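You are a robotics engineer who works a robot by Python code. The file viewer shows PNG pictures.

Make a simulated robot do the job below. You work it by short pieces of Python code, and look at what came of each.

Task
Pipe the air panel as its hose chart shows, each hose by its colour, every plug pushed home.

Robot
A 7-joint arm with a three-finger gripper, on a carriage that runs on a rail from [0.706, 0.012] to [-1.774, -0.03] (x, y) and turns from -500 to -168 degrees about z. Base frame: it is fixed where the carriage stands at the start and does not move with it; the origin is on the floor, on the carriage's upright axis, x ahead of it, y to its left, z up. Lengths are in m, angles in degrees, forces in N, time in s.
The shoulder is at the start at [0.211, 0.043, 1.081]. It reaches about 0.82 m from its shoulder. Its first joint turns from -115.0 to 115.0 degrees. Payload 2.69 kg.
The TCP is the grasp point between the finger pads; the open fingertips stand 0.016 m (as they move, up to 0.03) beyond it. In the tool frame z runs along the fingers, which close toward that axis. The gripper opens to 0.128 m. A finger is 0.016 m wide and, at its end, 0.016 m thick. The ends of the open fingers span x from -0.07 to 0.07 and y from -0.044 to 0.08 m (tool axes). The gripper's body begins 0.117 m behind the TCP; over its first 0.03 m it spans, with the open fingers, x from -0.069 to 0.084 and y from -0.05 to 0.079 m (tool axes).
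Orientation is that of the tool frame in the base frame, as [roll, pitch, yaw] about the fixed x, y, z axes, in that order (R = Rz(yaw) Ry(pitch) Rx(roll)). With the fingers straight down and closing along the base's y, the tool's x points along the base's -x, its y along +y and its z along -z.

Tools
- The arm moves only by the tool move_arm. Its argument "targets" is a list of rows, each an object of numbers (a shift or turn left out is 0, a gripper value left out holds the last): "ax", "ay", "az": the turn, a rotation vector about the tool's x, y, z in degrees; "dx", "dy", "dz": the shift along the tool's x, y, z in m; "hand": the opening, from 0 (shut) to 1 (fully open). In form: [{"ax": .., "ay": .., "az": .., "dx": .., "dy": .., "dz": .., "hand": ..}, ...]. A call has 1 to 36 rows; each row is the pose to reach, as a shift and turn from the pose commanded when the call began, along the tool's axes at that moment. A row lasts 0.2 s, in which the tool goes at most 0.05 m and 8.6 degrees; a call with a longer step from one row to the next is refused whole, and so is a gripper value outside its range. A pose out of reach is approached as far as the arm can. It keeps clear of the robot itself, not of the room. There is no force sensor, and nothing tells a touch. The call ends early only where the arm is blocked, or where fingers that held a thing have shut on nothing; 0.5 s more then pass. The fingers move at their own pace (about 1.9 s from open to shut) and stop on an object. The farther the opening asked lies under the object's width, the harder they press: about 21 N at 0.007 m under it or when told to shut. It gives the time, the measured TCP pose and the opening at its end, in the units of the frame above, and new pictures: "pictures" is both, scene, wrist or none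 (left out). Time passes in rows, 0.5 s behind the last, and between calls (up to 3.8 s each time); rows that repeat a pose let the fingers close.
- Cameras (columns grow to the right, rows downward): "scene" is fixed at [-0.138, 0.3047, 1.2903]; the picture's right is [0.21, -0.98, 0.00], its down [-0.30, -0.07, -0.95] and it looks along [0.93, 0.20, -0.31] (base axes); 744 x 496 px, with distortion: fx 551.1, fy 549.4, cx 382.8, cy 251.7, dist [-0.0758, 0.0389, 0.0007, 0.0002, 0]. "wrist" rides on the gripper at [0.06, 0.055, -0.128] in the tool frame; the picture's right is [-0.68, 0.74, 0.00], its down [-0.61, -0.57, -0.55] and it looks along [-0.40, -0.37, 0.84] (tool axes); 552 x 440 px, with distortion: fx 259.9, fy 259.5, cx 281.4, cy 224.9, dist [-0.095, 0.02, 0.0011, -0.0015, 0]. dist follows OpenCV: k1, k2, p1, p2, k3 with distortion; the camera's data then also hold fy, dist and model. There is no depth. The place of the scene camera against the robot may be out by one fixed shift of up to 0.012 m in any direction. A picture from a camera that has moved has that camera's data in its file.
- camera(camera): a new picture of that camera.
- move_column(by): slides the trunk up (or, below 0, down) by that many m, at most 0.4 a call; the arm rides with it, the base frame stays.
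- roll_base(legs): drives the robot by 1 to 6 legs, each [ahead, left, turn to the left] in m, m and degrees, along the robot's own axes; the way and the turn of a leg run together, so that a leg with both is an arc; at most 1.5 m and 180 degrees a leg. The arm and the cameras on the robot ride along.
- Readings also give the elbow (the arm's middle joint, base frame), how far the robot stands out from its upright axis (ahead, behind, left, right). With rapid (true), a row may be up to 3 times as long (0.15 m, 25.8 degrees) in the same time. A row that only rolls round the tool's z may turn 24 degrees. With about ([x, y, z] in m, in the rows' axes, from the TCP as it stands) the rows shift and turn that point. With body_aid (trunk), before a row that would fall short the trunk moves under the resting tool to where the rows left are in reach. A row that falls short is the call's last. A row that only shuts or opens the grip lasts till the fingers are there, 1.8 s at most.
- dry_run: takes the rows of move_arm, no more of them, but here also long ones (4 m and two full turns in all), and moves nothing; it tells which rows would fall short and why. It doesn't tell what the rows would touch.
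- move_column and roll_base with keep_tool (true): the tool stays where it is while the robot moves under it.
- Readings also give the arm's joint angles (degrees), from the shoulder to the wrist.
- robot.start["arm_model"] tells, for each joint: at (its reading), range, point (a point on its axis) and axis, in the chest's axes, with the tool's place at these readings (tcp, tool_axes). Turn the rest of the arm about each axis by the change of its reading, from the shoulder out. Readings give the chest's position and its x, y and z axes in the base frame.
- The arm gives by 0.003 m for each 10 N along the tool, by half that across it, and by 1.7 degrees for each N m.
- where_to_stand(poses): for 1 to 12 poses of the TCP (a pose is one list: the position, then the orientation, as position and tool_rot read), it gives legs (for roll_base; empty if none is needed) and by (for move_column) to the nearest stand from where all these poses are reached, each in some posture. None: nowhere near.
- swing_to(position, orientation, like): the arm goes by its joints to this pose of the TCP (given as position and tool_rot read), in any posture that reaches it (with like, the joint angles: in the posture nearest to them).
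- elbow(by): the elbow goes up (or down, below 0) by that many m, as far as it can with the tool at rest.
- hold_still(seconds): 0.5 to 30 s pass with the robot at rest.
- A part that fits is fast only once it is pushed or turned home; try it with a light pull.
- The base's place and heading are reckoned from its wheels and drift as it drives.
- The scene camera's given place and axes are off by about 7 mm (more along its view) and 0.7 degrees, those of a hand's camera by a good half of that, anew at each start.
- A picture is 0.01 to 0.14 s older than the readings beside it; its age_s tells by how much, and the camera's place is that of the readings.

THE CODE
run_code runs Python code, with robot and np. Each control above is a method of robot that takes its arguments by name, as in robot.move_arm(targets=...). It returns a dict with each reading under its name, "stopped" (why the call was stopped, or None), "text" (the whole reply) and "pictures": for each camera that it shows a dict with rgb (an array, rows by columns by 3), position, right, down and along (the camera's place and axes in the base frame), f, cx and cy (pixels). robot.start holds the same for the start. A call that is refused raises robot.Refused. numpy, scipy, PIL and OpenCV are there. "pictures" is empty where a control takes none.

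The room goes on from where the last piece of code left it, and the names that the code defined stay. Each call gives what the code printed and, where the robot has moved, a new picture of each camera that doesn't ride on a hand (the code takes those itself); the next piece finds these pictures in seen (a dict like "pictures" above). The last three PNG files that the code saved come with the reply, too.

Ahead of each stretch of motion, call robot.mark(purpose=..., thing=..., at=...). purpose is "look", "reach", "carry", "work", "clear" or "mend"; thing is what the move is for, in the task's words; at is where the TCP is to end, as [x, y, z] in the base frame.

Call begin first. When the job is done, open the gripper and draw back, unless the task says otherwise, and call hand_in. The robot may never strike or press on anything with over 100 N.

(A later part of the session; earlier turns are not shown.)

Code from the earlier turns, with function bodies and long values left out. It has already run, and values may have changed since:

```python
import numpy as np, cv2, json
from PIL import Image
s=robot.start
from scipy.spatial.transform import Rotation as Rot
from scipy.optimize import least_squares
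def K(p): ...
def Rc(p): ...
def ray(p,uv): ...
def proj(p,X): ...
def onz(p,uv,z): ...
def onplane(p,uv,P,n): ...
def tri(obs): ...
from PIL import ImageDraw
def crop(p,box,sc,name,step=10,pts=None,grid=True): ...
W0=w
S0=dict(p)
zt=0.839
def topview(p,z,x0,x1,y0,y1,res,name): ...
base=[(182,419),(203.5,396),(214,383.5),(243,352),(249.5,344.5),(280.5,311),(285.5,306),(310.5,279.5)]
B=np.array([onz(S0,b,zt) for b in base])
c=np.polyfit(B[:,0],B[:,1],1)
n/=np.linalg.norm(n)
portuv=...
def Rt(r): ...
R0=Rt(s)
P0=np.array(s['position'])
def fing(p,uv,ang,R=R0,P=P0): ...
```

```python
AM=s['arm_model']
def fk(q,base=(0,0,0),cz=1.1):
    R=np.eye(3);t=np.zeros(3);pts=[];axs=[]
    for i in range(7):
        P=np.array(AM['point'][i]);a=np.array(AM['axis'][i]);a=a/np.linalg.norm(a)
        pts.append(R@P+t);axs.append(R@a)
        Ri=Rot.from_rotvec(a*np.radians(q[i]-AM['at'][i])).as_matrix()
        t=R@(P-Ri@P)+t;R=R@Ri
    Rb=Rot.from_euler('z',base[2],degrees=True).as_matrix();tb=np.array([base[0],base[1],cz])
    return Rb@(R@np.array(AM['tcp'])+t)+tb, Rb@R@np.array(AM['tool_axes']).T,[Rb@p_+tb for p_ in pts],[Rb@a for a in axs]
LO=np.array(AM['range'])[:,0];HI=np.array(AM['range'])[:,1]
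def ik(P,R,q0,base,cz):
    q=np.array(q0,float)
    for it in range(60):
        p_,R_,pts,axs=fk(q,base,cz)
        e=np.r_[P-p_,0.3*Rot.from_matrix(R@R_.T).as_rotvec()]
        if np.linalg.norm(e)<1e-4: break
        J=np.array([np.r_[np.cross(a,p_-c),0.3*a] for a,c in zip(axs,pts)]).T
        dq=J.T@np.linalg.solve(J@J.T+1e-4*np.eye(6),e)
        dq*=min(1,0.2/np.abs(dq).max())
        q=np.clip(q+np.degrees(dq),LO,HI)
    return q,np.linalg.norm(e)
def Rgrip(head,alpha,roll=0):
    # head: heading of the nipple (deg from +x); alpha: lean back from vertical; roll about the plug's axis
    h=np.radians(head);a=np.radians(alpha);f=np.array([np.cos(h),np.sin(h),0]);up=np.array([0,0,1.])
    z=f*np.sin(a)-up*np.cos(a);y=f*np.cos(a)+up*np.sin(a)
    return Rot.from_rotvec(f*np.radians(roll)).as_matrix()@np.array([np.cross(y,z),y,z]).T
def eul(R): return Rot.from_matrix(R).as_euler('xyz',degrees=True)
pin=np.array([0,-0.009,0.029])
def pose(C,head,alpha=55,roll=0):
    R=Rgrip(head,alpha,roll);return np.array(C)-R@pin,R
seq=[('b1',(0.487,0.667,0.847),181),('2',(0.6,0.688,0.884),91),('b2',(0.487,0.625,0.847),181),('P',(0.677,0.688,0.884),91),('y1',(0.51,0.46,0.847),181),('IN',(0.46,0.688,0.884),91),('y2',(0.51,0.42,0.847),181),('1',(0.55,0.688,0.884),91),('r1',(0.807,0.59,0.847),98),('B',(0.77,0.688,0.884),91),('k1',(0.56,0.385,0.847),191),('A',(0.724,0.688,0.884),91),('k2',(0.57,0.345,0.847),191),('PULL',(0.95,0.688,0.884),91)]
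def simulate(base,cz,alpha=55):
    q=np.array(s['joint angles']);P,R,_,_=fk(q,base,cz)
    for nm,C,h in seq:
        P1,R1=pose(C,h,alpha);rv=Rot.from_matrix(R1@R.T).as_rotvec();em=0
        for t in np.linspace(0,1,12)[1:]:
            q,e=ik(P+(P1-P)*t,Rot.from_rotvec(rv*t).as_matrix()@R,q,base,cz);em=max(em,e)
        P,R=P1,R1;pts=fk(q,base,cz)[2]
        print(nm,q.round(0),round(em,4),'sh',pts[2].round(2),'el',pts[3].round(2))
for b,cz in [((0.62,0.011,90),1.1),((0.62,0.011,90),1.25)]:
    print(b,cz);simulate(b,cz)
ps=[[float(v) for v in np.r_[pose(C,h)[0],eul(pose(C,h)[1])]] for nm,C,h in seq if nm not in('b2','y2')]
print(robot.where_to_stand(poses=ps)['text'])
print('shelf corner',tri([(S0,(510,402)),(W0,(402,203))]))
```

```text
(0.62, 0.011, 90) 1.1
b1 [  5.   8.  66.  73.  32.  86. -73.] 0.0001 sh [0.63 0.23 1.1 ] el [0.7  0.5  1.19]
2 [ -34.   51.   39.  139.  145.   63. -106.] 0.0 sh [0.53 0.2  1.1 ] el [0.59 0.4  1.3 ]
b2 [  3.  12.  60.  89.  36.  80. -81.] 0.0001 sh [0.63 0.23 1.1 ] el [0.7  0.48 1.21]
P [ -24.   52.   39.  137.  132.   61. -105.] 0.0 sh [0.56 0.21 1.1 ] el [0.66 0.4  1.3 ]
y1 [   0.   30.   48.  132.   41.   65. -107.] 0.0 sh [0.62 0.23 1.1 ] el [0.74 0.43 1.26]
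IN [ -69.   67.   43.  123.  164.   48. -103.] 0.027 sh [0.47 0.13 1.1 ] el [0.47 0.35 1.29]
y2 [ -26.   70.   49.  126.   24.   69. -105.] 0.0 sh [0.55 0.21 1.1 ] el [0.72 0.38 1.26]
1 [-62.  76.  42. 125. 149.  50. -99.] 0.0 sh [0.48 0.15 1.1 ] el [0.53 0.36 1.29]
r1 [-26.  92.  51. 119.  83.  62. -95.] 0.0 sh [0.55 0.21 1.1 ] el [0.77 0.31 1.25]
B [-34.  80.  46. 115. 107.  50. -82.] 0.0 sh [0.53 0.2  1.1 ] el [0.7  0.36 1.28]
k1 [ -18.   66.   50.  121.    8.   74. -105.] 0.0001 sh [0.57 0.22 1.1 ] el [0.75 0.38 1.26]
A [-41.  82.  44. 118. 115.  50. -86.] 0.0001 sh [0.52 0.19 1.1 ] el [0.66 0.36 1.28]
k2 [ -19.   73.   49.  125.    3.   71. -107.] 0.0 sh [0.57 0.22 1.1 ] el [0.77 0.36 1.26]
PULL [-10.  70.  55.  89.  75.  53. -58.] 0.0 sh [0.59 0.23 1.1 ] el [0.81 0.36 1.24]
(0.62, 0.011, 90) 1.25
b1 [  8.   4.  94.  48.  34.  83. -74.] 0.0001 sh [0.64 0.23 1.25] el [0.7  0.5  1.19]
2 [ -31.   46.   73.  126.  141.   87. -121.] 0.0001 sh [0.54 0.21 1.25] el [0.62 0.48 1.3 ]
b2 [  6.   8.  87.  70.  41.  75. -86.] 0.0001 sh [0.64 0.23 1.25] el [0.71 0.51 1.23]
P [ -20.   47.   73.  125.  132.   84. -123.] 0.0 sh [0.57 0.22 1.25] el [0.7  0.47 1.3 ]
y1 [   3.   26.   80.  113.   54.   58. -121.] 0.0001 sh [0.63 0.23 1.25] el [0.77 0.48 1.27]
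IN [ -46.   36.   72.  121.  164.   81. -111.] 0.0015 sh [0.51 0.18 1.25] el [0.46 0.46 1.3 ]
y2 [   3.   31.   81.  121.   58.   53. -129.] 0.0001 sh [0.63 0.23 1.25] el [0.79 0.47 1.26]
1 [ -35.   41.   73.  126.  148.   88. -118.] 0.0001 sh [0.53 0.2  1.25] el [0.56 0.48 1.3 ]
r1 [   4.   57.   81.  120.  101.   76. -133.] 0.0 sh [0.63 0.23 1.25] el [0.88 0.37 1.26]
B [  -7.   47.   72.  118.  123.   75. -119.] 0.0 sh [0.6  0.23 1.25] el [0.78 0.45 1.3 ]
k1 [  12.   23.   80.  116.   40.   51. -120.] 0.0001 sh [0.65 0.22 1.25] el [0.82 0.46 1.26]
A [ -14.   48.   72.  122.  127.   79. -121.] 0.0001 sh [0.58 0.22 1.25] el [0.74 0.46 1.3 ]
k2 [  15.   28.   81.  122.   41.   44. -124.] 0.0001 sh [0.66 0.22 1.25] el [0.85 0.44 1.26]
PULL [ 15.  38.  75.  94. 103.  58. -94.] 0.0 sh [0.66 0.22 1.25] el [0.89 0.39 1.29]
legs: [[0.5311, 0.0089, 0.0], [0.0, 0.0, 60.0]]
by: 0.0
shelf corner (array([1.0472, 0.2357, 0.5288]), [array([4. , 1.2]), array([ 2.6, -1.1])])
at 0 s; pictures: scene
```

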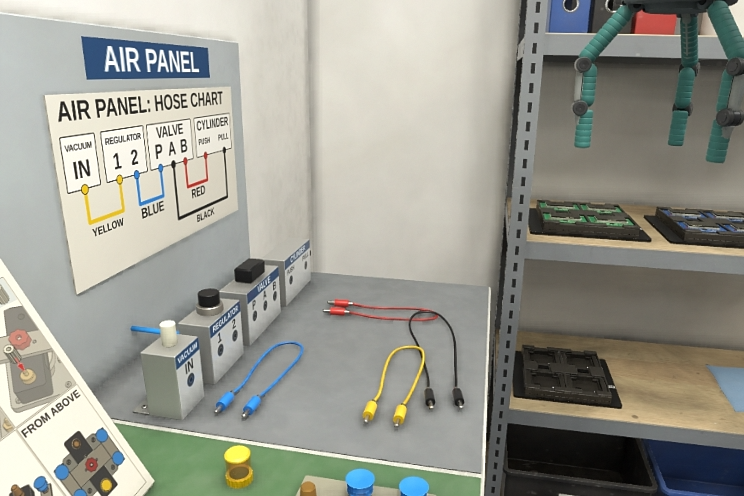

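```python
for b,cz in [((0.53,0.009,60),1.1),((0.53,0.009,75),1.2),((0.50,0.009,75),1.2),((0.55,0.009,90),1.22)]:
    print(b,cz);simulate(b,cz)
```

```text
(0.53, 0.009, 60) 1.1
b1 [-13.  -1.  70.  62.  26.  93. -71.] 0.0001 sh [0.61 0.21 1.1 ] el [0.68 0.48 1.16]
2 [ -45.   35.   39.  141.  141.   65. -108.] 0.0001 sh [0.52 0.21 1.1 ] el [0.59 0.41 1.3 ]
b2 [-12.  -1.  63.  81.  31.  85. -78.] 0.0 sh [0.61 0.21 1.1 ] el [0.69 0.47 1.2 ]
P [ -33.   34.   40.  137.  131.   61. -104.] 0.0 sh [0.55 0.22 1.1 ] el [0.66 0.4  1.3 ]
y1 [ -10.    9.   49.  126.   39.   67. -104.] 0.0 sh [0.61 0.21 1.1 ] el [0.73 0.42 1.26]
IN [ -69.   40.   39.  137.  162.   61. -106.] 0.0034 sh [0.46 0.18 1.1 ] el [0.46 0.39 1.3 ]
y2 [ -22.   33.   48.  132.   31.   64. -108.] 0.0003 sh [0.58 0.22 1.1 ] el [0.74 0.4  1.26]
1 [ -63.   51.   40.  137.  144.   60. -105.] 0.0001 sh [0.47 0.19 1.1 ] el [0.54 0.39 1.3 ]
r1 [ -23.   57.   49.  127.   88.   63. -102.] 0.0 sh [0.58 0.22 1.1 ] el [0.8  0.32 1.26]
B [-34.  49.  43. 122. 110.  53. -89.] 0.0 sh [0.55 0.22 1.1 ] el [0.71 0.37 1.28]
k1 [ -14.   26.   49.  125.   16.   70. -105.] 0.0001 sh [0.6  0.21 1.1 ] el [0.77 0.39 1.26]
A [-40.  51.  42. 127. 117.  55. -94.] 0.0 sh [0.53 0.22 1.1 ] el [0.68 0.38 1.29]
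k2 [ -12.   30.   48.  131.   13.   65. -107.] 0.0 sh [0.61 0.21 1.1 ] el [0.79 0.37 1.26]
PULL [-12.  39.  54.  91.  79.  51. -59.] 0.0001 sh [0.61 0.21 1.1 ] el [0.82 0.35 1.24]
(0.53, 0.009, 75) 1.2
b1 [  1.   1.  88.  47.  25.  92. -74.] 0.0001 sh [0.59 0.22 1.2 ] el [0.68 0.49 1.17]
2 [ -33.   44.   62.  132.  134.   80. -119.] 0.0001 sh [0.5  0.22 1.2 ] el [0.61 0.46 1.3 ]
b2 [  1.   4.  80.  70.  31.  82. -83.] 0.0001 sh [0.59 0.22 1.2 ] el [0.69 0.49 1.22]
P [ -22.   43.   62.  127.  126.   74. -117.] 0.0 sh [0.53 0.22 1.2 ] el [0.68 0.44 1.3 ]
y1 [   1.   18.   70.  115.   41.   61. -111.] 0.0 sh [0.59 0.22 1.2 ] el [0.75 0.45 1.27]
IN [ -49.   35.   62.  133.  154.   84. -115.] 0.0001 sh [0.46 0.2  1.2 ] el [0.46 0.47 1.3 ]
y2 [   3.   20.   70.  123.   45.   56. -118.] 0.0001 sh [0.6  0.22 1.2 ] el [0.77 0.44 1.27]
1 [ -37.   38.   62.  134.  141.   85. -120.] 0.0001 sh [0.49 0.21 1.2 ] el [0.56 0.47 1.3 ]
r1 [   4.   44.   70.  120.   96.   69. -119.] 0.0 sh [0.6  0.22 1.2 ] el [0.85 0.35 1.27]
B [  -8.   38.   62.  118.  118.   65. -108.] 0.0 sh [0.56 0.22 1.2 ] el [0.75 0.42 1.3 ]
k1 [  12.   13.   70.  116.   26.   59. -111.] 0.0001 sh [0.62 0.21 1.2 ] el [0.8  0.42 1.27]
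A [ -14.   39.   62.  124.  122.   70. -114.] 0.0001 sh [0.55 0.22 1.2 ] el [0.72 0.43 1.3 ]
k2 [  15.   16.   70.  122.   26.   53. -113.] 0.0001 sh [0.62 0.2  1.2 ] el [0.82 0.4  1.27]
PULL [ 12.  28.  70.  86.  91.  52. -75.] 0.0 sh [0.62 0.21 1.2 ] el [0.85 0.37 1.27]
(0.5, 0.009, 75) 1.2
b1 [  4.   1.  92.  39.  21.  98. -74.] 0.0001 sh [0.57 0.21 1.2 ] el [0.67 0.48 1.16]
2 [ -31.   47.   62.  129.  130.   77. -118.] 0.0001 sh [0.47 0.22 1.2 ] el [0.61 0.45 1.3 ]
b2 [  4.   4.  82.  65.  27.  86. -83.] 0.0001 sh [0.57 0.22 1.2 ] el [0.68 0.48 1.21]
P [ -20.   44.   62.  124.  123.   70. -114.] 0.0 sh [0.5  0.22 1.2 ] el [0.67 0.43 1.3 ]
y1 [   4.   19.   70.  111.   35.   64. -108.] 0.0 sh [0.57 0.22 1.2 ] el [0.74 0.44 1.27]
IN [ -46.   38.   62.  134.  149.   84. -117.] 0.0001 sh [0.43 0.2  1.2 ] el [0.47 0.47 1.3 ]
y2 [   6.   20.   70.  119.   37.   58. -114.] 0.0001 sh [0.57 0.21 1.2 ] el [0.76 0.42 1.27]
1 [ -34.   41.   62.  133.  136.   82. -120.] 0.0001 sh [0.46 0.22 1.2 ] el [0.56 0.47 1.3 ]
r1 [   6.   43.   70.  114.   93.   66. -113.] 0.0 sh [0.57 0.21 1.2 ] el [0.83 0.34 1.27]
B [  -6.   38.   63.  114.  113.   62. -104.] 0.0 sh [0.54 0.22 1.2 ] el [0.74 0.41 1.3 ]
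k1 [  15.   13.   70.  112.   20.   63. -108.] 0.0001 sh [0.59 0.2  1.2 ] el [0.78 0.41 1.27]
A [ -12.   40.   62.  120.  119.   66. -110.] 0.0001 sh [0.52 0.22 1.2 ] el [0.71 0.42 1.3 ]
k2 [  17.   16.   70.  117.   19.   57. -110.] 0.0001 sh [0.6 0.2 1.2] el [0.81 0.39 1.27]
PULL [ 15.  27.  73.  77.  84.  52. -66.] 0.0001 sh [0.59 0.2  1.2 ] el [0.83 0.36 1.25]
(0.55, 0.009, 90) 1.22
b1 [ 14.   3.  92.  44.  25.  92. -75.] 0.0001 sh [0.59 0.22 1.22] el [0.68 0.49 1.17]
2 [ -25.   52.   66.  127.  132.   79. -119.] 0.0001 sh [0.48 0.21 1.22] el [0.61 0.46 1.3 ]
b2 [ 12.   8.  84.  67.  31.  82. -84.] 0.0001 sh [0.58 0.22 1.22] el [0.68 0.49 1.22]
P [ -14.   51.   66.  123.  124.   73. -117.] 0.0 sh [0.51 0.22 1.22] el [0.68 0.44 1.3 ]
y1 [  10.   26.   74.  111.   39.   61. -111.] 0.0 sh [0.58 0.22 1.22] el [0.75 0.45 1.27]
IN [ -40.   43.   66.  129.  152.   83. -115.] 0.0001 sh [0.45 0.19 1.22] el [0.47 0.47 1.3 ]
y2 [  12.   29.   74.  119.   42.   55. -118.] 0.0001 sh [0.58 0.22 1.22] el [0.77 0.44 1.27]
1 [ -28.   47.   67.  130.  139.   83. -120.] 0.0001 sh [0.48 0.21 1.22] el [0.56 0.47 1.3 ]
r1 [  12.   53.   74.  115.   94.   68. -118.] 0.0 sh [0.58 0.22 1.22] el [0.84 0.34 1.27]
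B [  -0.   47.   67.  114.  115.   65. -108.] 0.0 sh [0.55 0.23 1.22] el [0.75 0.42 1.3 ]
k1 [  21.   22.   74.  113.   24.   58. -111.] 0.0001 sh [0.61 0.22 1.22] el [0.8  0.43 1.27]
A [  -6.   49.   66.  119.  120.   69. -113.] 0.0001 sh [0.53 0.23 1.22] el [0.72 0.43 1.3 ]
k2 [  23.   26.   74.  119.   22.   52. -113.] 0.0001 sh [0.61 0.21 1.22] el [0.83 0.4  1.27]
PULL [ 22.  35.  74.  82.  89.  53. -75.] 0.0 sh [0.61 0.21 1.22] el [0.85 0.37 1.27]
at 0 s; pictures: none, as the robot has not moved
```

```python
LOG=[]
def keep(r,tag):
    d={'tag':tag,'P':np.array(r['position']),'R':Rt(r),'gap':r['finger_gap'],'q':r['joint angles'],'r':r}
    d.update(r.get('pictures',{}));LOG.append(d);return d
robot.mark(purpose='reach',thing='blue hose',at=[0.641,0.49,1.233])
r=robot.roll_base(legs=[[0.4853,-0.2693,60]])
print(r['text'])
L=keep(r,'stand');L['wrist']=robot.camera(camera='wrist')['pictures']['wrist']
print({k:v for k,v in L['scene'].items() if k!='rgb'})
print({k:v for k,v in L['wrist'].items() if k!='rgb'})
crop(L['wrist'],(0,0,552,440),3,'a.png',step=20)
```

```text
time_s: 3.0
position: [0.6412, 0.4891, 1.2316]
tool_rot: [-180.0, -0.2, -120.8]
finger_gap: 0.1279
joint angles: [-15.8, -5.6, 10.6, 52.6, -69.6, 159.0, -48.3]
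elbow: [0.6089, 0.299, 1.3774]
trunk travel left (down, up): [-0.718, 0.272]
robot x, y, heading: [0.5222, 0.0089, 59.0]
stands out: [0.553, 1.425, 2.193, 0.399]
chest position: [0.5225, 0.0092, 1.1014]
chest axes: [[0.5132, 0.8583, -0.0012], [-0.8583, 0.5132, 0.0002], [0.0008, 0.0009, 1.0]]
cut short: leg 1
{'position': array([-0.138 ,  0.3047,  1.2903]), 'right': array([ 0.2114, -0.9774,  0.    ]), 'down': array([-0.3038, -0.0657, -0.9505]), 'along': array([ 0.929 ,  0.2009, -0.3108]), 'f': 551.1, 'cx': 382.8, 'cy': 251.7, 'fy': 549.4, 'dist': array([-0.0758,  0.0389,  0.0007,  0.0002,  0.    ]), 'model': 'radial', 'age_s': 0.02}
{'position': array([0.5634, 0.4662, 1.3598]), 'right': array([-0.2849,  0.9586, -0.0002]), 'down': array([0.8017, 0.2384, 0.5482]), 'along': array([ 0.5256,  0.1561, -0.8363]), 'f': 259.9, 'cx': 281.4, 'cy': 224.9, 'fy': 259.5, 'dist': array([-0.095 ,  0.02  ,  0.0011, -0.0015,  0.    ]), 'model': 'radial', 'age_s': 0.029}
at 3 s; pictures: scene, a.png
```

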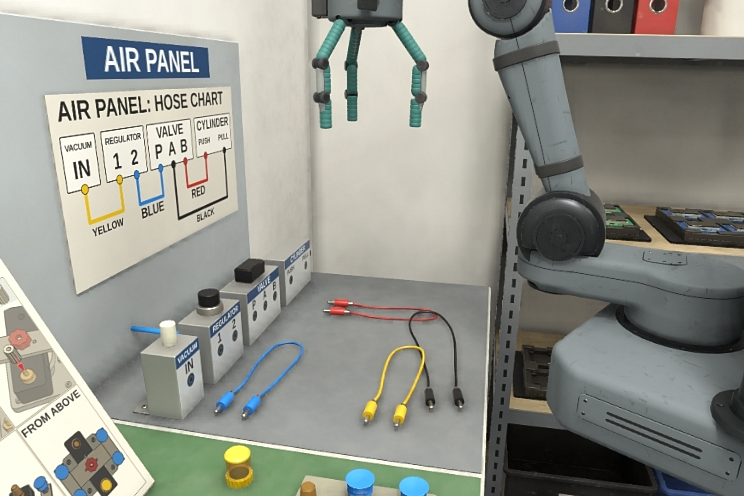

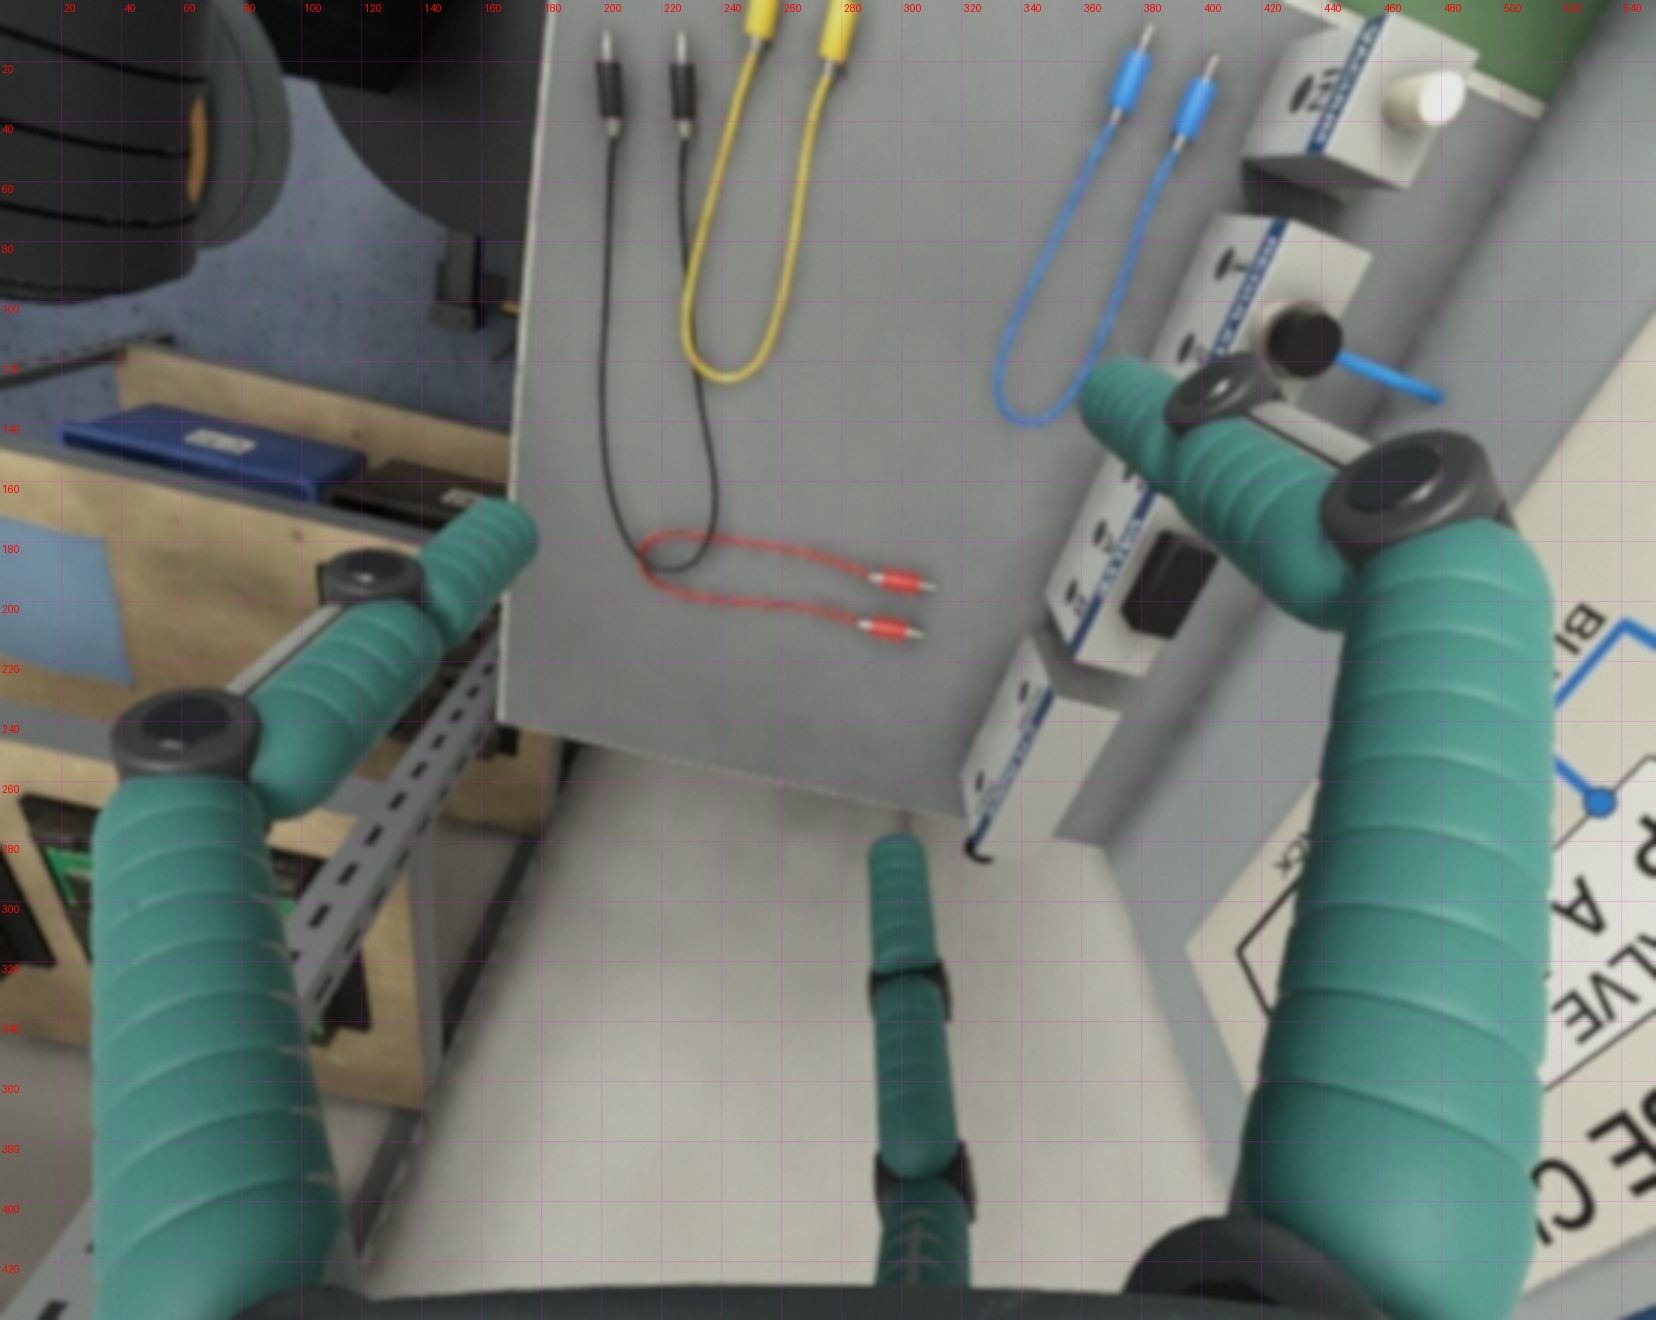

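```python
def avgpic(cam,n=3):
    ps=[robot.camera(camera=cam)['pictures'][cam] for i in range(n)]
    p=dict(ps[-1]);p['rgb']=np.mean([q['rgb'].astype(float) for q in ps],0).round().astype(np.uint8);return p
L['wrist']=avgpic('wrist');L['scene']=avgpic('scene')
crop(L['wrist'],(350,0,500,130),9,'a.png')
crop(L['wrist'],(270,165,390,290),10,'b.png')
crop(L['scene'],(300,0,440,140),9,'c.png')
```

```text
at 3 s; pictures: a.png, b.png, c.png
```

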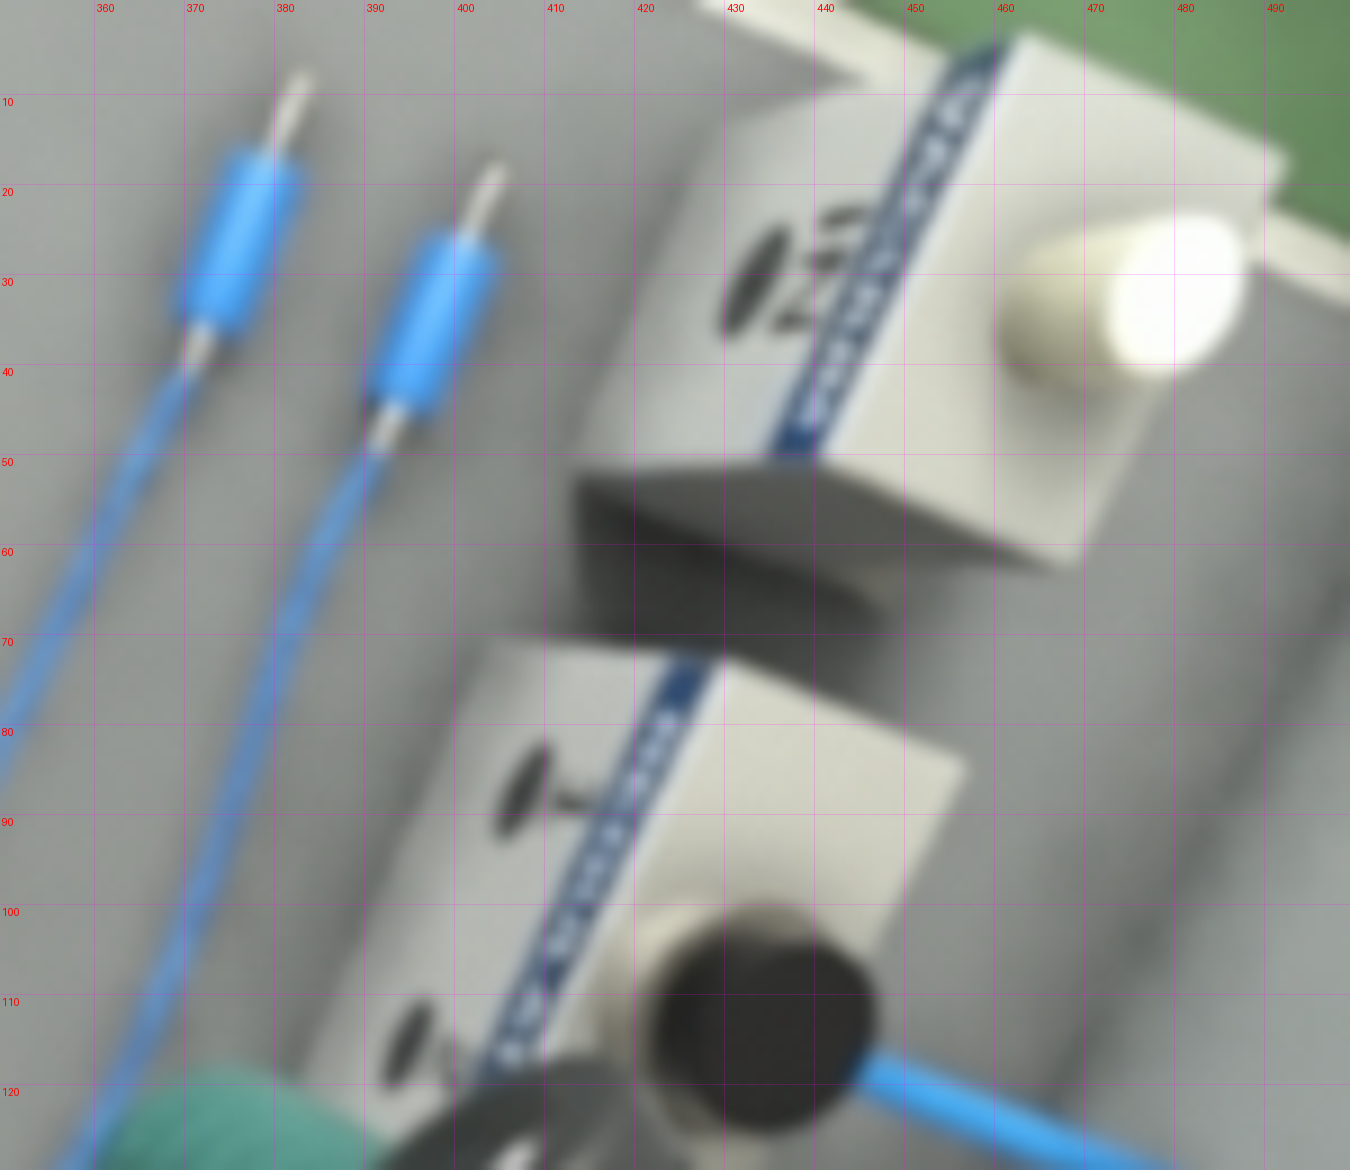

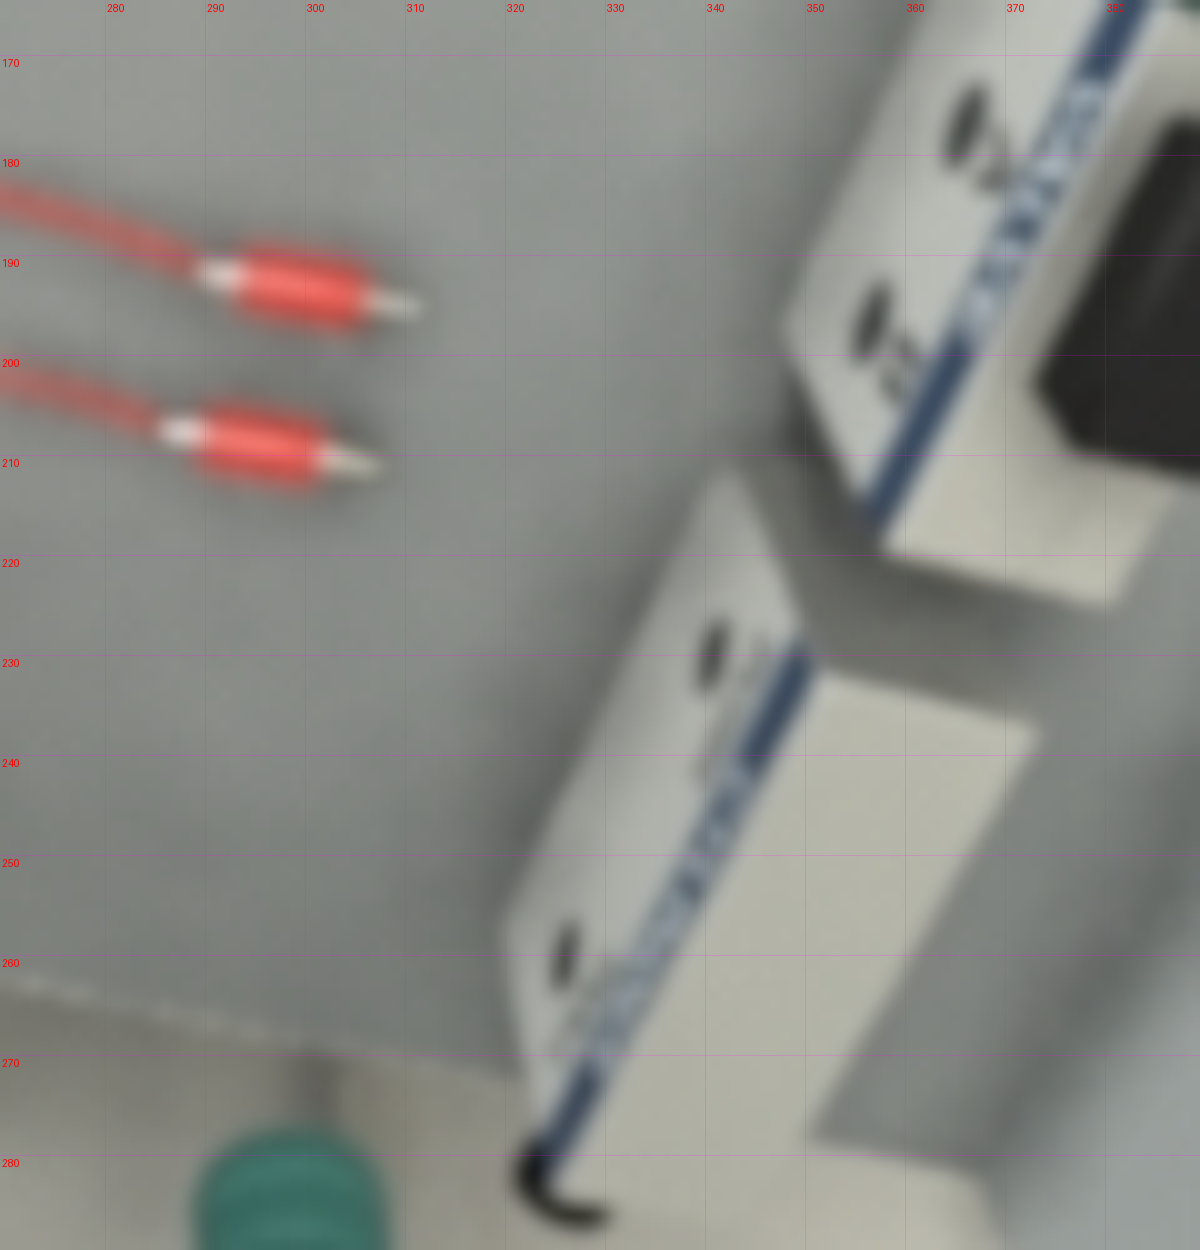

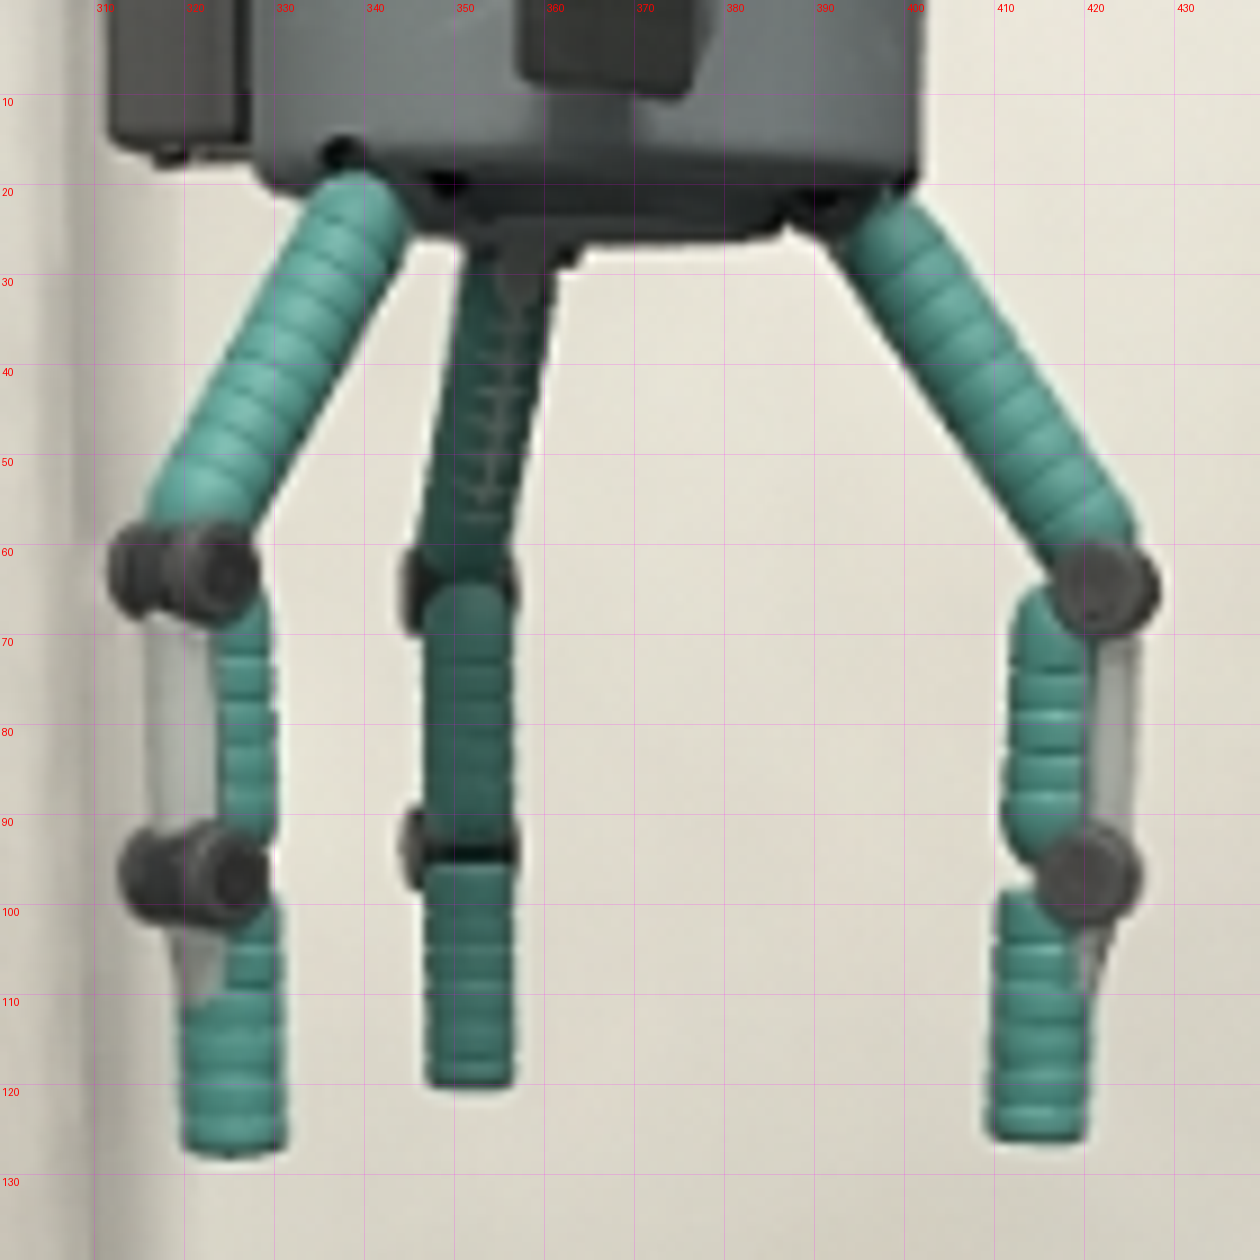

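```python
def cu(box,sc,X,Y): return (box[0]+X/sc-0.5,box[1]+Y/sc-0.5)
W1=L['wrist'];S1=L['scene']
print(L['R'].T@(W1['position']-L['P']),R0.T@(W0['position']-P0))
print(L['R'].T@Rc(W1));print(R0.T@Rc(W0))
TCn=np.array([0.0605,0.0553,-0.128])
RCn=Rot.from_matrix([L['R'].T@Rc(W1),R0.T@Rc(W0)]).mean().as_matrix()
def adj(p,d):
    # d: shift in camera axes (m), turn in camera axes (rad)
    q=dict(p);R=Rc(p);q['position']=np.array(p['position'])+R@d[:3];R=R@Rot.from_rotvec(d[3:]).as_matrix()
    q['right'],q['down'],q['along']=R.T;return q
def toolof(w):
    R=Rc(w)@RCn.T;return np.array(w['position'])-R@TCn,R
WT=dict(W0);WT['position']=TCn;WT['right'],WT['down'],WT['along']=RCn.T
ba_=(350,0,500,130);bb_=(270,165,390,290);bc_=(300,0,440,140)
VIEWS={'S':S0,'W0':W0,'W1':W1}
OBS=[('S',k,v) for k,v in portuv.items()]
OBS+=[('W1','IN',cu(ba_,9,755,283)),('W1','1',cu(ba_,9,523,793)),('W1','2',cu(ba_,9,408,1046)),('W1','A',cu(bb_,10,966,126)),('W1','B',cu(bb_,10,872,322)),('W1','PUSH',cu(bb_,10,712,657)),('W1','PULL',cu(bb_,10,566,957))]
OBS+=[('W1','r1',cu(bb_,10,302,289)),('W1','r2',cu(bb_,10,261,446)),('S','r1',cu((315,290),10,227,212)),('S','r2',cu((315,290),10,265,130))]
OBS+=[('W1','b1',cu(ba_,9,432,326)),('W1','b2',cu(ba_,9,238,245)),('S','b1',cu((130,230),6,570,1027)),('S','b2',cu((130,230),6,731,1051))]
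OBS+=[('S','k1',(429,396.5)),('W0','k1',(402.3,52.5)),('S','k2',(457.5,396.3)),('W0','k2',(386.3,73.2)),('S','y2',(399.3,413.8)),('W0','y2',(403.5,12)),('W1','k1',cu((0,0),3,683,91)),('W1','k2',cu((0,0),3,610,90))]
OBS+=[('S','cap',cu((130,230),6,225,561)),('W1','cap',cu(ba_,9,1175,296))]
OBS+=[('S','tc',(489.3,287)),('W1','tc',cu((0,0),3,499,721))]
def ftip(ang,r=0.072,z=0.016): a=np.radians(ang);return np.array([r*np.cos(a),r*np.sin(a),z])
# fingertips in the scene camera: (wrist view that gives the pose, tool point, pixel)
FOBS=[('W0',ftip(90),cu((560,0),7,156,1030)),('W0',ftip(-150),cu((560,0),7,808,1018)),('W0',ftip(-30),cu((560,0),7,1087,1133)),
      ('W1',ftip(90),cu(bc_,9,234,1153)),('W1',ftip(-150),cu(bc_,9,470,1087)),('W1',ftip(-30),cu(bc_,9,1036,1140))]
# fingertips in the wrist camera
TOBS=[(ftip(-150),cu(bb_,10,293,1215)),(ftip(-30),cu((0,100),3,497,240)),(ftip(90),cu((0,100),3,1125,103))]
VS={'W0':(0.003,0.003)}
PORTS=list(portuv)
PLUGS=['r1','r2','b1','b2','k1','k2','y1','y2']
def BA(verbose=True):
    global DS,DW,PT,DV
    names=sorted({o[1] for o in OBS});vs=[v for v in VIEWS if v!='S']
    names=[n for n in names if sum(o[1]==n for o in OBS)>1]
    X0=[tri([(VIEWS[v],uv) for v,n_,uv in OBS if n_==n])[0] for n in names]
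    def unpack(x): return x[:6],x[6:12],dict(zip(vs,x[12:12+6*len(vs)].reshape(-1,6))),dict(zip(names,x[12+6*len(vs):].reshape(-1,3)))
    def res(x,show=False):
        ds,dw,dv,pt=unpack(x);out=[ds[:3]/0.008,ds[3:]/0.012,dw[:3]/0.004,dw[3:]/0.007]
        cams={'S':adj(S0,ds)};nom={}
        for v in vs:
            a,b=VS.get(v,(0.0005,0.0012));out+=[dv[v][:3]/a,dv[v][3:]/b];nom[v]=adj(VIEWS[v],dv[v]);cams[v]=adj(nom[v],dw)
        for v in cams:
            ob=[o for o in OBS if o[0]==v and o[1] in pt]
            if not ob: continue
            e=proj(cams[v],[pt[o[1]] for o in ob])-np.array([o[2] for o in ob]);out.append(e.ravel()/0.35)
            if show: print(v,' '.join('%s(%.1f,%.1f)'%(o[1],*k) for o,k in zip(ob,e)))
        for v,t,uv in FOBS:
            P,R=toolof(nom[v]);e=proj(cams['S'],P+R@t)[0]-uv;out.append(e/0.4)
            if show: print('f',v,e.round(1),end=' ')
        e=proj(adj(WT,dw),[t for t,uv in TOBS])-np.array([uv for t,uv in TOBS]);out.append(e.ravel()/0.6)
        if show: print('t',e.round(1).tolist())
        pp=np.array([pt[n] for n in PORTS]);out.append((pp[:,2]-pp[:,2].mean())/0.0002)
        c=np.polyfit(pp[:,0],pp[:,1],1);out.append((pp[:,1]-np.polyval(c,pp[:,0]))/0.0002)
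        if show: print('panel yaw',np.degrees(np.arctan(c[0])))
        zz=np.array([pt[n][2] for n in PLUGS if n in pt]);out.append((zz-zz.mean())/0.0003)
        return np.concatenate(out)
    x0=np.r_[np.zeros(12+6*len(vs)),np.ravel(X0)]
    so=least_squares(res,x0,x_scale=1e-3,loss='soft_l1',f_scale=2.5)
    DS,DW,DV,PT=unpack(so.x);sd=np.sqrt(np.diag(np.linalg.inv(so.jac.T@so.jac)));sds=unpack(sd)
    if verbose:
        res(so.x,True);print('DS',DS,'\nDW',DW,sds[1])
        for v in vs: print(v,DV[v])
        for n in names: print(n,PT[n],sds[3][n])
BA()
```

```text
[ 0.06    0.0551 -0.128 ] [ 0.0605  0.0551 -0.1278]
[[-0.6775 -0.6133 -0.4061]
 [ 0.7355 -0.5665 -0.3715]
 [-0.0022 -0.5504  0.8349]]
[[-0.678  -0.6144 -0.4036]
 [ 0.7351 -0.5661 -0.3732]
 [ 0.0008 -0.5497  0.8354]]
Traceback (most recent call last):
  File "code10", line 66, in <module>
    BA()
    ~~^^
  File "code10", line 60, in BA
    so=least_squares(res,x0,x_scale=1e-3,loss='soft_l1',f_scale=2.5)
  File "code10", line 54, in res
    pp=np.array([pt[n] for n in PORTS]);out.append((pp[:,2]-pp[:,2].mean())/0.0002)
                 ~~^^^
KeyError: 'P'
at 3 s; pictures: none, as the robot has not moved
```

```python
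PORTS=[k for k in portuv if k!='P']
TCn=np.array([0.06,0.055,-0.128])
_r=np.array([-0.677,0.736,0]);_r/=np.linalg.norm(_r);_h=np.array([-_r[1],_r[0],0]);_a=0.549*_h+np.array([0,0,np.sqrt(1-0.549**2)])
RCn=np.array([_r,np.cross(_a,_r),_a]).T;print(RCn)
WT['position']=TCn;WT['right'],WT['down'],WT['along']=RCn.T
BA()
```

```text
[[-0.677  -0.6152 -0.4041]
 [ 0.736  -0.5658 -0.3717]
 [ 0.     -0.549   0.8358]]
S IN(0.1,-0.0) 1(0.2,0.0) 2(0.1,0.1) A(0.0,0.1) B(0.0,0.1) PUSH(0.1,0.0) PULL(0.1,0.0) r1(-0.2,0.1) r2(-0.1,0.0) b1(-0.0,0.0) b2(0.1,0.0) k1(-0.3,0.1) k2(-0.4,0.0) y2(0.1,-0.1) cap(0.2,0.1) tc(-0.1,0.0)
W0 k1(-0.1,0.0) k2(0.1,0.1) y2(0.0,-0.1)
W1 IN(0.1,-0.0) 1(0.2,0.0) 2(0.1,0.0) A(0.1,0.1) B(0.2,0.1) PUSH(0.1,-0.0) PULL(0.0,-0.0) r1(-0.2,0.0) r2(-0.1,0.0) b1(-0.0,0.0) b2(0.1,0.0) k1(-0.3,0.1) k2(-0.4,-0.1) cap(0.2,0.1) tc(-0.1,0.0)
f W0 [-0.2 -0. ] f W0 [ 0.  -0.1] f W0 [0.2 0.1] f W1 [-0.1 -0.3] f W1 [-0.  -0.2] f W1 [ 0.2 -0.2] t [[0.2, 0.2], [1.2, -0.3], [-1.1, -0.1]]
panel yaw 0.8466005952200132
DS [ 0.0079  0.0008  0.0157 -0.0001  0.0061 -0.0129] 
DW [ 0.0011  0.0002 -0.0026  0.0068  0.0038  0.0012] [0.0006 0.0006 0.0006 0.003  0.0025 0.0022]
W0 [ 0.0024  0.0008  0.0008  0.0001 -0.0002  0.    ]
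W1 [ 0.     -0.0001 -0.0001  0.0004 -0.0001  0.0001]
1 [0.53   0.6781 0.8959] [0.0013 0.0013 0.0014]
2 [0.5776 0.6788 0.8959] [0.0014 0.0013 0.0014]
A [0.6973 0.6805 0.8959] [0.0016 0.0014 0.0014]
B [0.7415 0.6812 0.8959] [0.0018 0.0014 0.0014]
IN [0.4446 0.6768 0.8959] [0.0013 0.0013 0.0014]
PULL [0.9145 0.6838 0.8959] [0.0025 0.0017 0.0014]
PUSH [0.826  0.6825 0.8959] [0.0021 0.0015 0.0014]
b1 [0.4617 0.6394 0.8579] [0.0014 0.0013 0.0015]
b2 [0.4619 0.5998 0.8579] [0.0014 0.0012 0.0015]
cap [0.4446 0.7011 0.9751] [0.0012 0.0013 0.0012]
k1 [0.5377 0.3703 0.8579] [0.0013 0.001  0.0015]
k2 [0.5474 0.3317 0.8578] [0.0014 0.001  0.0015]
r1 [0.7848 0.5759 0.8579] [0.0019 0.0014 0.0015]
r2 [0.824  0.5798 0.8579] [0.0021 0.0014 0.0015]
tc [1.0027 0.3007 0.8481] [0.0032 0.0016 0.0021]
y2 [0.4887 0.4025 0.8578] [0.0014 0.001  0.0015]
at 3 s; pictures: none, as the robot has not moved
```

```python
ALPHA=56
pin=np.array([0,-0.0085,0.029])
def pose(C,head,alpha=None,roll=0):
    R=Rgrip(head,ALPHA if alpha is None else alpha,roll);return np.array(C)-R@pin,R
CMD=list(toolof(W1));HAND=[1.0]
def row(P,R,hand=None):
    d=CMD[1].T@(P-CMD[0]);a=Rot.from_matrix(CMD[1].T@R).as_rotvec(degrees=True)
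    o=dict(dx=float(d[0]),dy=float(d[1]),dz=float(d[2]),ax=float(a[0]),ay=float(a[1]),az=float(a[2]))
    if hand is not None:o['hand']=float(hand)
    return o
PT['P']=(2*PT['A']-PT['B'])
sq=[(PT['r1'],97),(PT['B']-[0,.022,0],91),(PT['PUSH']-[0,.022,0],91),(PT['b1'],181),(PT['2']-[0,.022,0],91),(PT['y2'],181),(PT['IN']-[0,.06,0],91),(PT['IN']-[0,.022,0],91),(PT['k1'],194),(PT['A']-[0,.022,0],91),(PT['k2'],194),(PT['PULL']-[0,.022,0],91)]
print(robot.dry_run(targets=[row(*pose(C,h)) for C,h in sq])['text'])
Wc=adj(W1,DW)
for a,b in [((197,271),(422,308)),((158,429),(380,466))]:
    A=onz(Wc,cu(bb_,10,*a),0.8579);B_=onz(Wc,cu(bb_,10,*b),0.8579);print(A,B_,np.linalg.norm(A-B_),np.degrees(np.arctan2(*(B_-A)[[1,0]])))
```

```text
every row is in reach
[0.7873 0.5535 0.8579] [0.7818 0.6027 0.8579] 0.049518235130413604 96.3978905736588
[0.8266 0.5569 0.8579] [0.8215 0.6073 0.8579] 0.050660554459207044 95.79597123101259
at 3 s; pictures: scene
```

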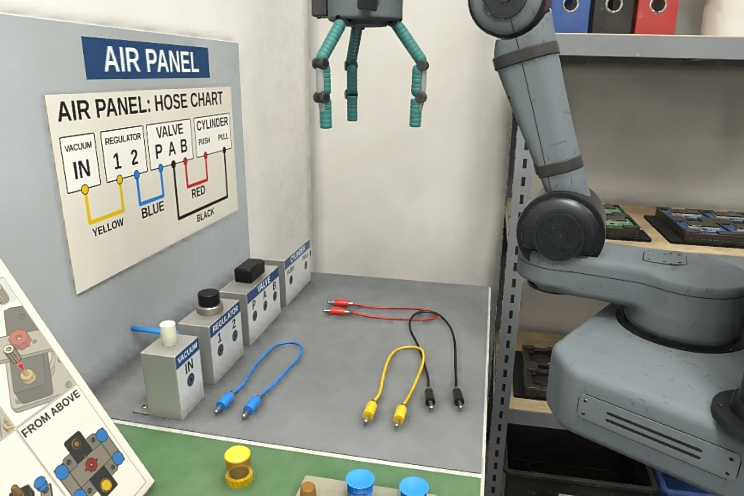

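```python
def cur(): return CMD[0]+CMD[1]@pin,CMD[1].copy()
def path(C1,R1,via=(),vmax=0.035,wmax=6.5,nmin=2,rot=(0,1)):
    # Bezier way of the pinch point through control points 'via', eased; the turn runs over the share 'rot' of the way
    C0,Ra=cur();cp=np.array([C0,*via,C1],float);rv=Rot.from_matrix(R1@Ra.T).as_rotvec()
    def bez(t):
        c=cp.copy()
        while len(c)>1:c=c[:-1]*(1-t)+c[1:]*t
        return c[0]
    def at(t):
        u=np.clip((t-rot[0])/(rot[1]-rot[0]),0,1)
        if rot!=(0,1):u=u*u*(3-2*u)
        R=Rot.from_rotvec(rv*u).as_matrix()@Ra;return bez(t)-R@pin,R
    ts=np.linspace(0,1,201);ps=[at(t) for t in ts]
    c=np.r_[0,np.cumsum([max(np.linalg.norm(b[0]-a[0])/vmax,np.degrees(Rot.from_matrix(b[1]@a[1].T).magnitude())/wmax,1e-9) for a,b in zip(ps,ps[1:])])]
    n=max(nmin,int(np.ceil(c[-1]+ (2 if c[-1]>3 else 0.7))))
    v=np.minimum(np.minimum(np.arange(1,n+1),np.arange(n,0,-1)),3 if c[-1]>3 else 1.5).astype(float);sv=np.cumsum(v)/v.sum()
    return [at(np.interp(k*c[-1],c,ts)) for k in sv]
def run(ps,hand=None,tag='',pics=True,free=True,hspan=(0,0.8)):
    n=len(ps);rows=[]
    for i,(P,R) in enumerate(ps):
        h=None
        if hand is not None:
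            h=hand[i] if isinstance(hand,(list,np.ndarray)) else HAND[0]+(hand-HAND[0])*np.clip(((i+1)/n-hspan[0])/(hspan[1]-hspan[0]),0,1)
        rows.append(row(P,R,h))
    r=robot.move_arm(targets=rows)
    if hand is not None:HAND[0]=float(rows[-1]['hand'])
    CMD[0],CMD[1]=ps[-1][0].copy(),ps[-1][1].copy()
    L=keep(r,tag)
    if pics:
        L['wrist']=avgpic('wrist');L['scene']=avgpic('scene');L['P'],L['R']=toolof(L['wrist'])
    L['cmd']=(CMD[0].copy(),CMD[1].copy());L['C']=L['P']+L['R']@pin
    print(tag,'t',r['time_s'],'stopped',r['stopped'],'pinch',L['C'],'gap',r['finger_gap'],'q',r['joint angles'],'cz',r['chest position'][2])
    print('   meas-cmd mm',((L['P']-CMD[0])*1000).round(1),'deg',Rot.from_matrix(L['R']@CMD[1].T).as_rotvec(degrees=True).round(2))
    extra=[l for l in r['text'].split('\n') if l.split(':')[0] not in s]
    if extra:print(extra)
    return L
def fdir(h): return np.array([np.cos(np.radians(h)),np.sin(np.radians(h)),0])
def mark(purpose,thing,C,R): robot.mark(purpose=purpose,thing=thing,at=[round(float(v),4) for v in np.array(C)-R@pin])
G=PT['r1']-0.008*fdir(96.3);Rg=Rgrip(96.3,ALPHA)
mark('reach','red hose plug',G,Rg)
ps=path(G+[-0.015,-0.015,0.12],Rgrip(99,48));print(len(ps))
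L2=run(ps,hand=0.26,tag='toward r1')
crop(L2['wrist'],(0,0,552,440),3,'a.png',step=20,pts=proj(adj(L2['wrist'],DW),[PT[k] for k in ['P','A','B','PUSH','PULL','r1','r2']]))
```

```text
13
toward r1 t 5.9 stopped None pinch [0.7708 0.5501 0.9799] gap 0.0335 q [-3.8, 27.5, 9.0, 142.1, 74.4, 48.9, -62.5] cz 1.0998
   meas-cmd mm [ 0.1 -3.   1.9] deg [ 0.22 -0.02 -0.06]
["joints allow a turn about the tool's z of: [230.0, -110.0]"]
at 6 s; pictures: scene, a.png
```

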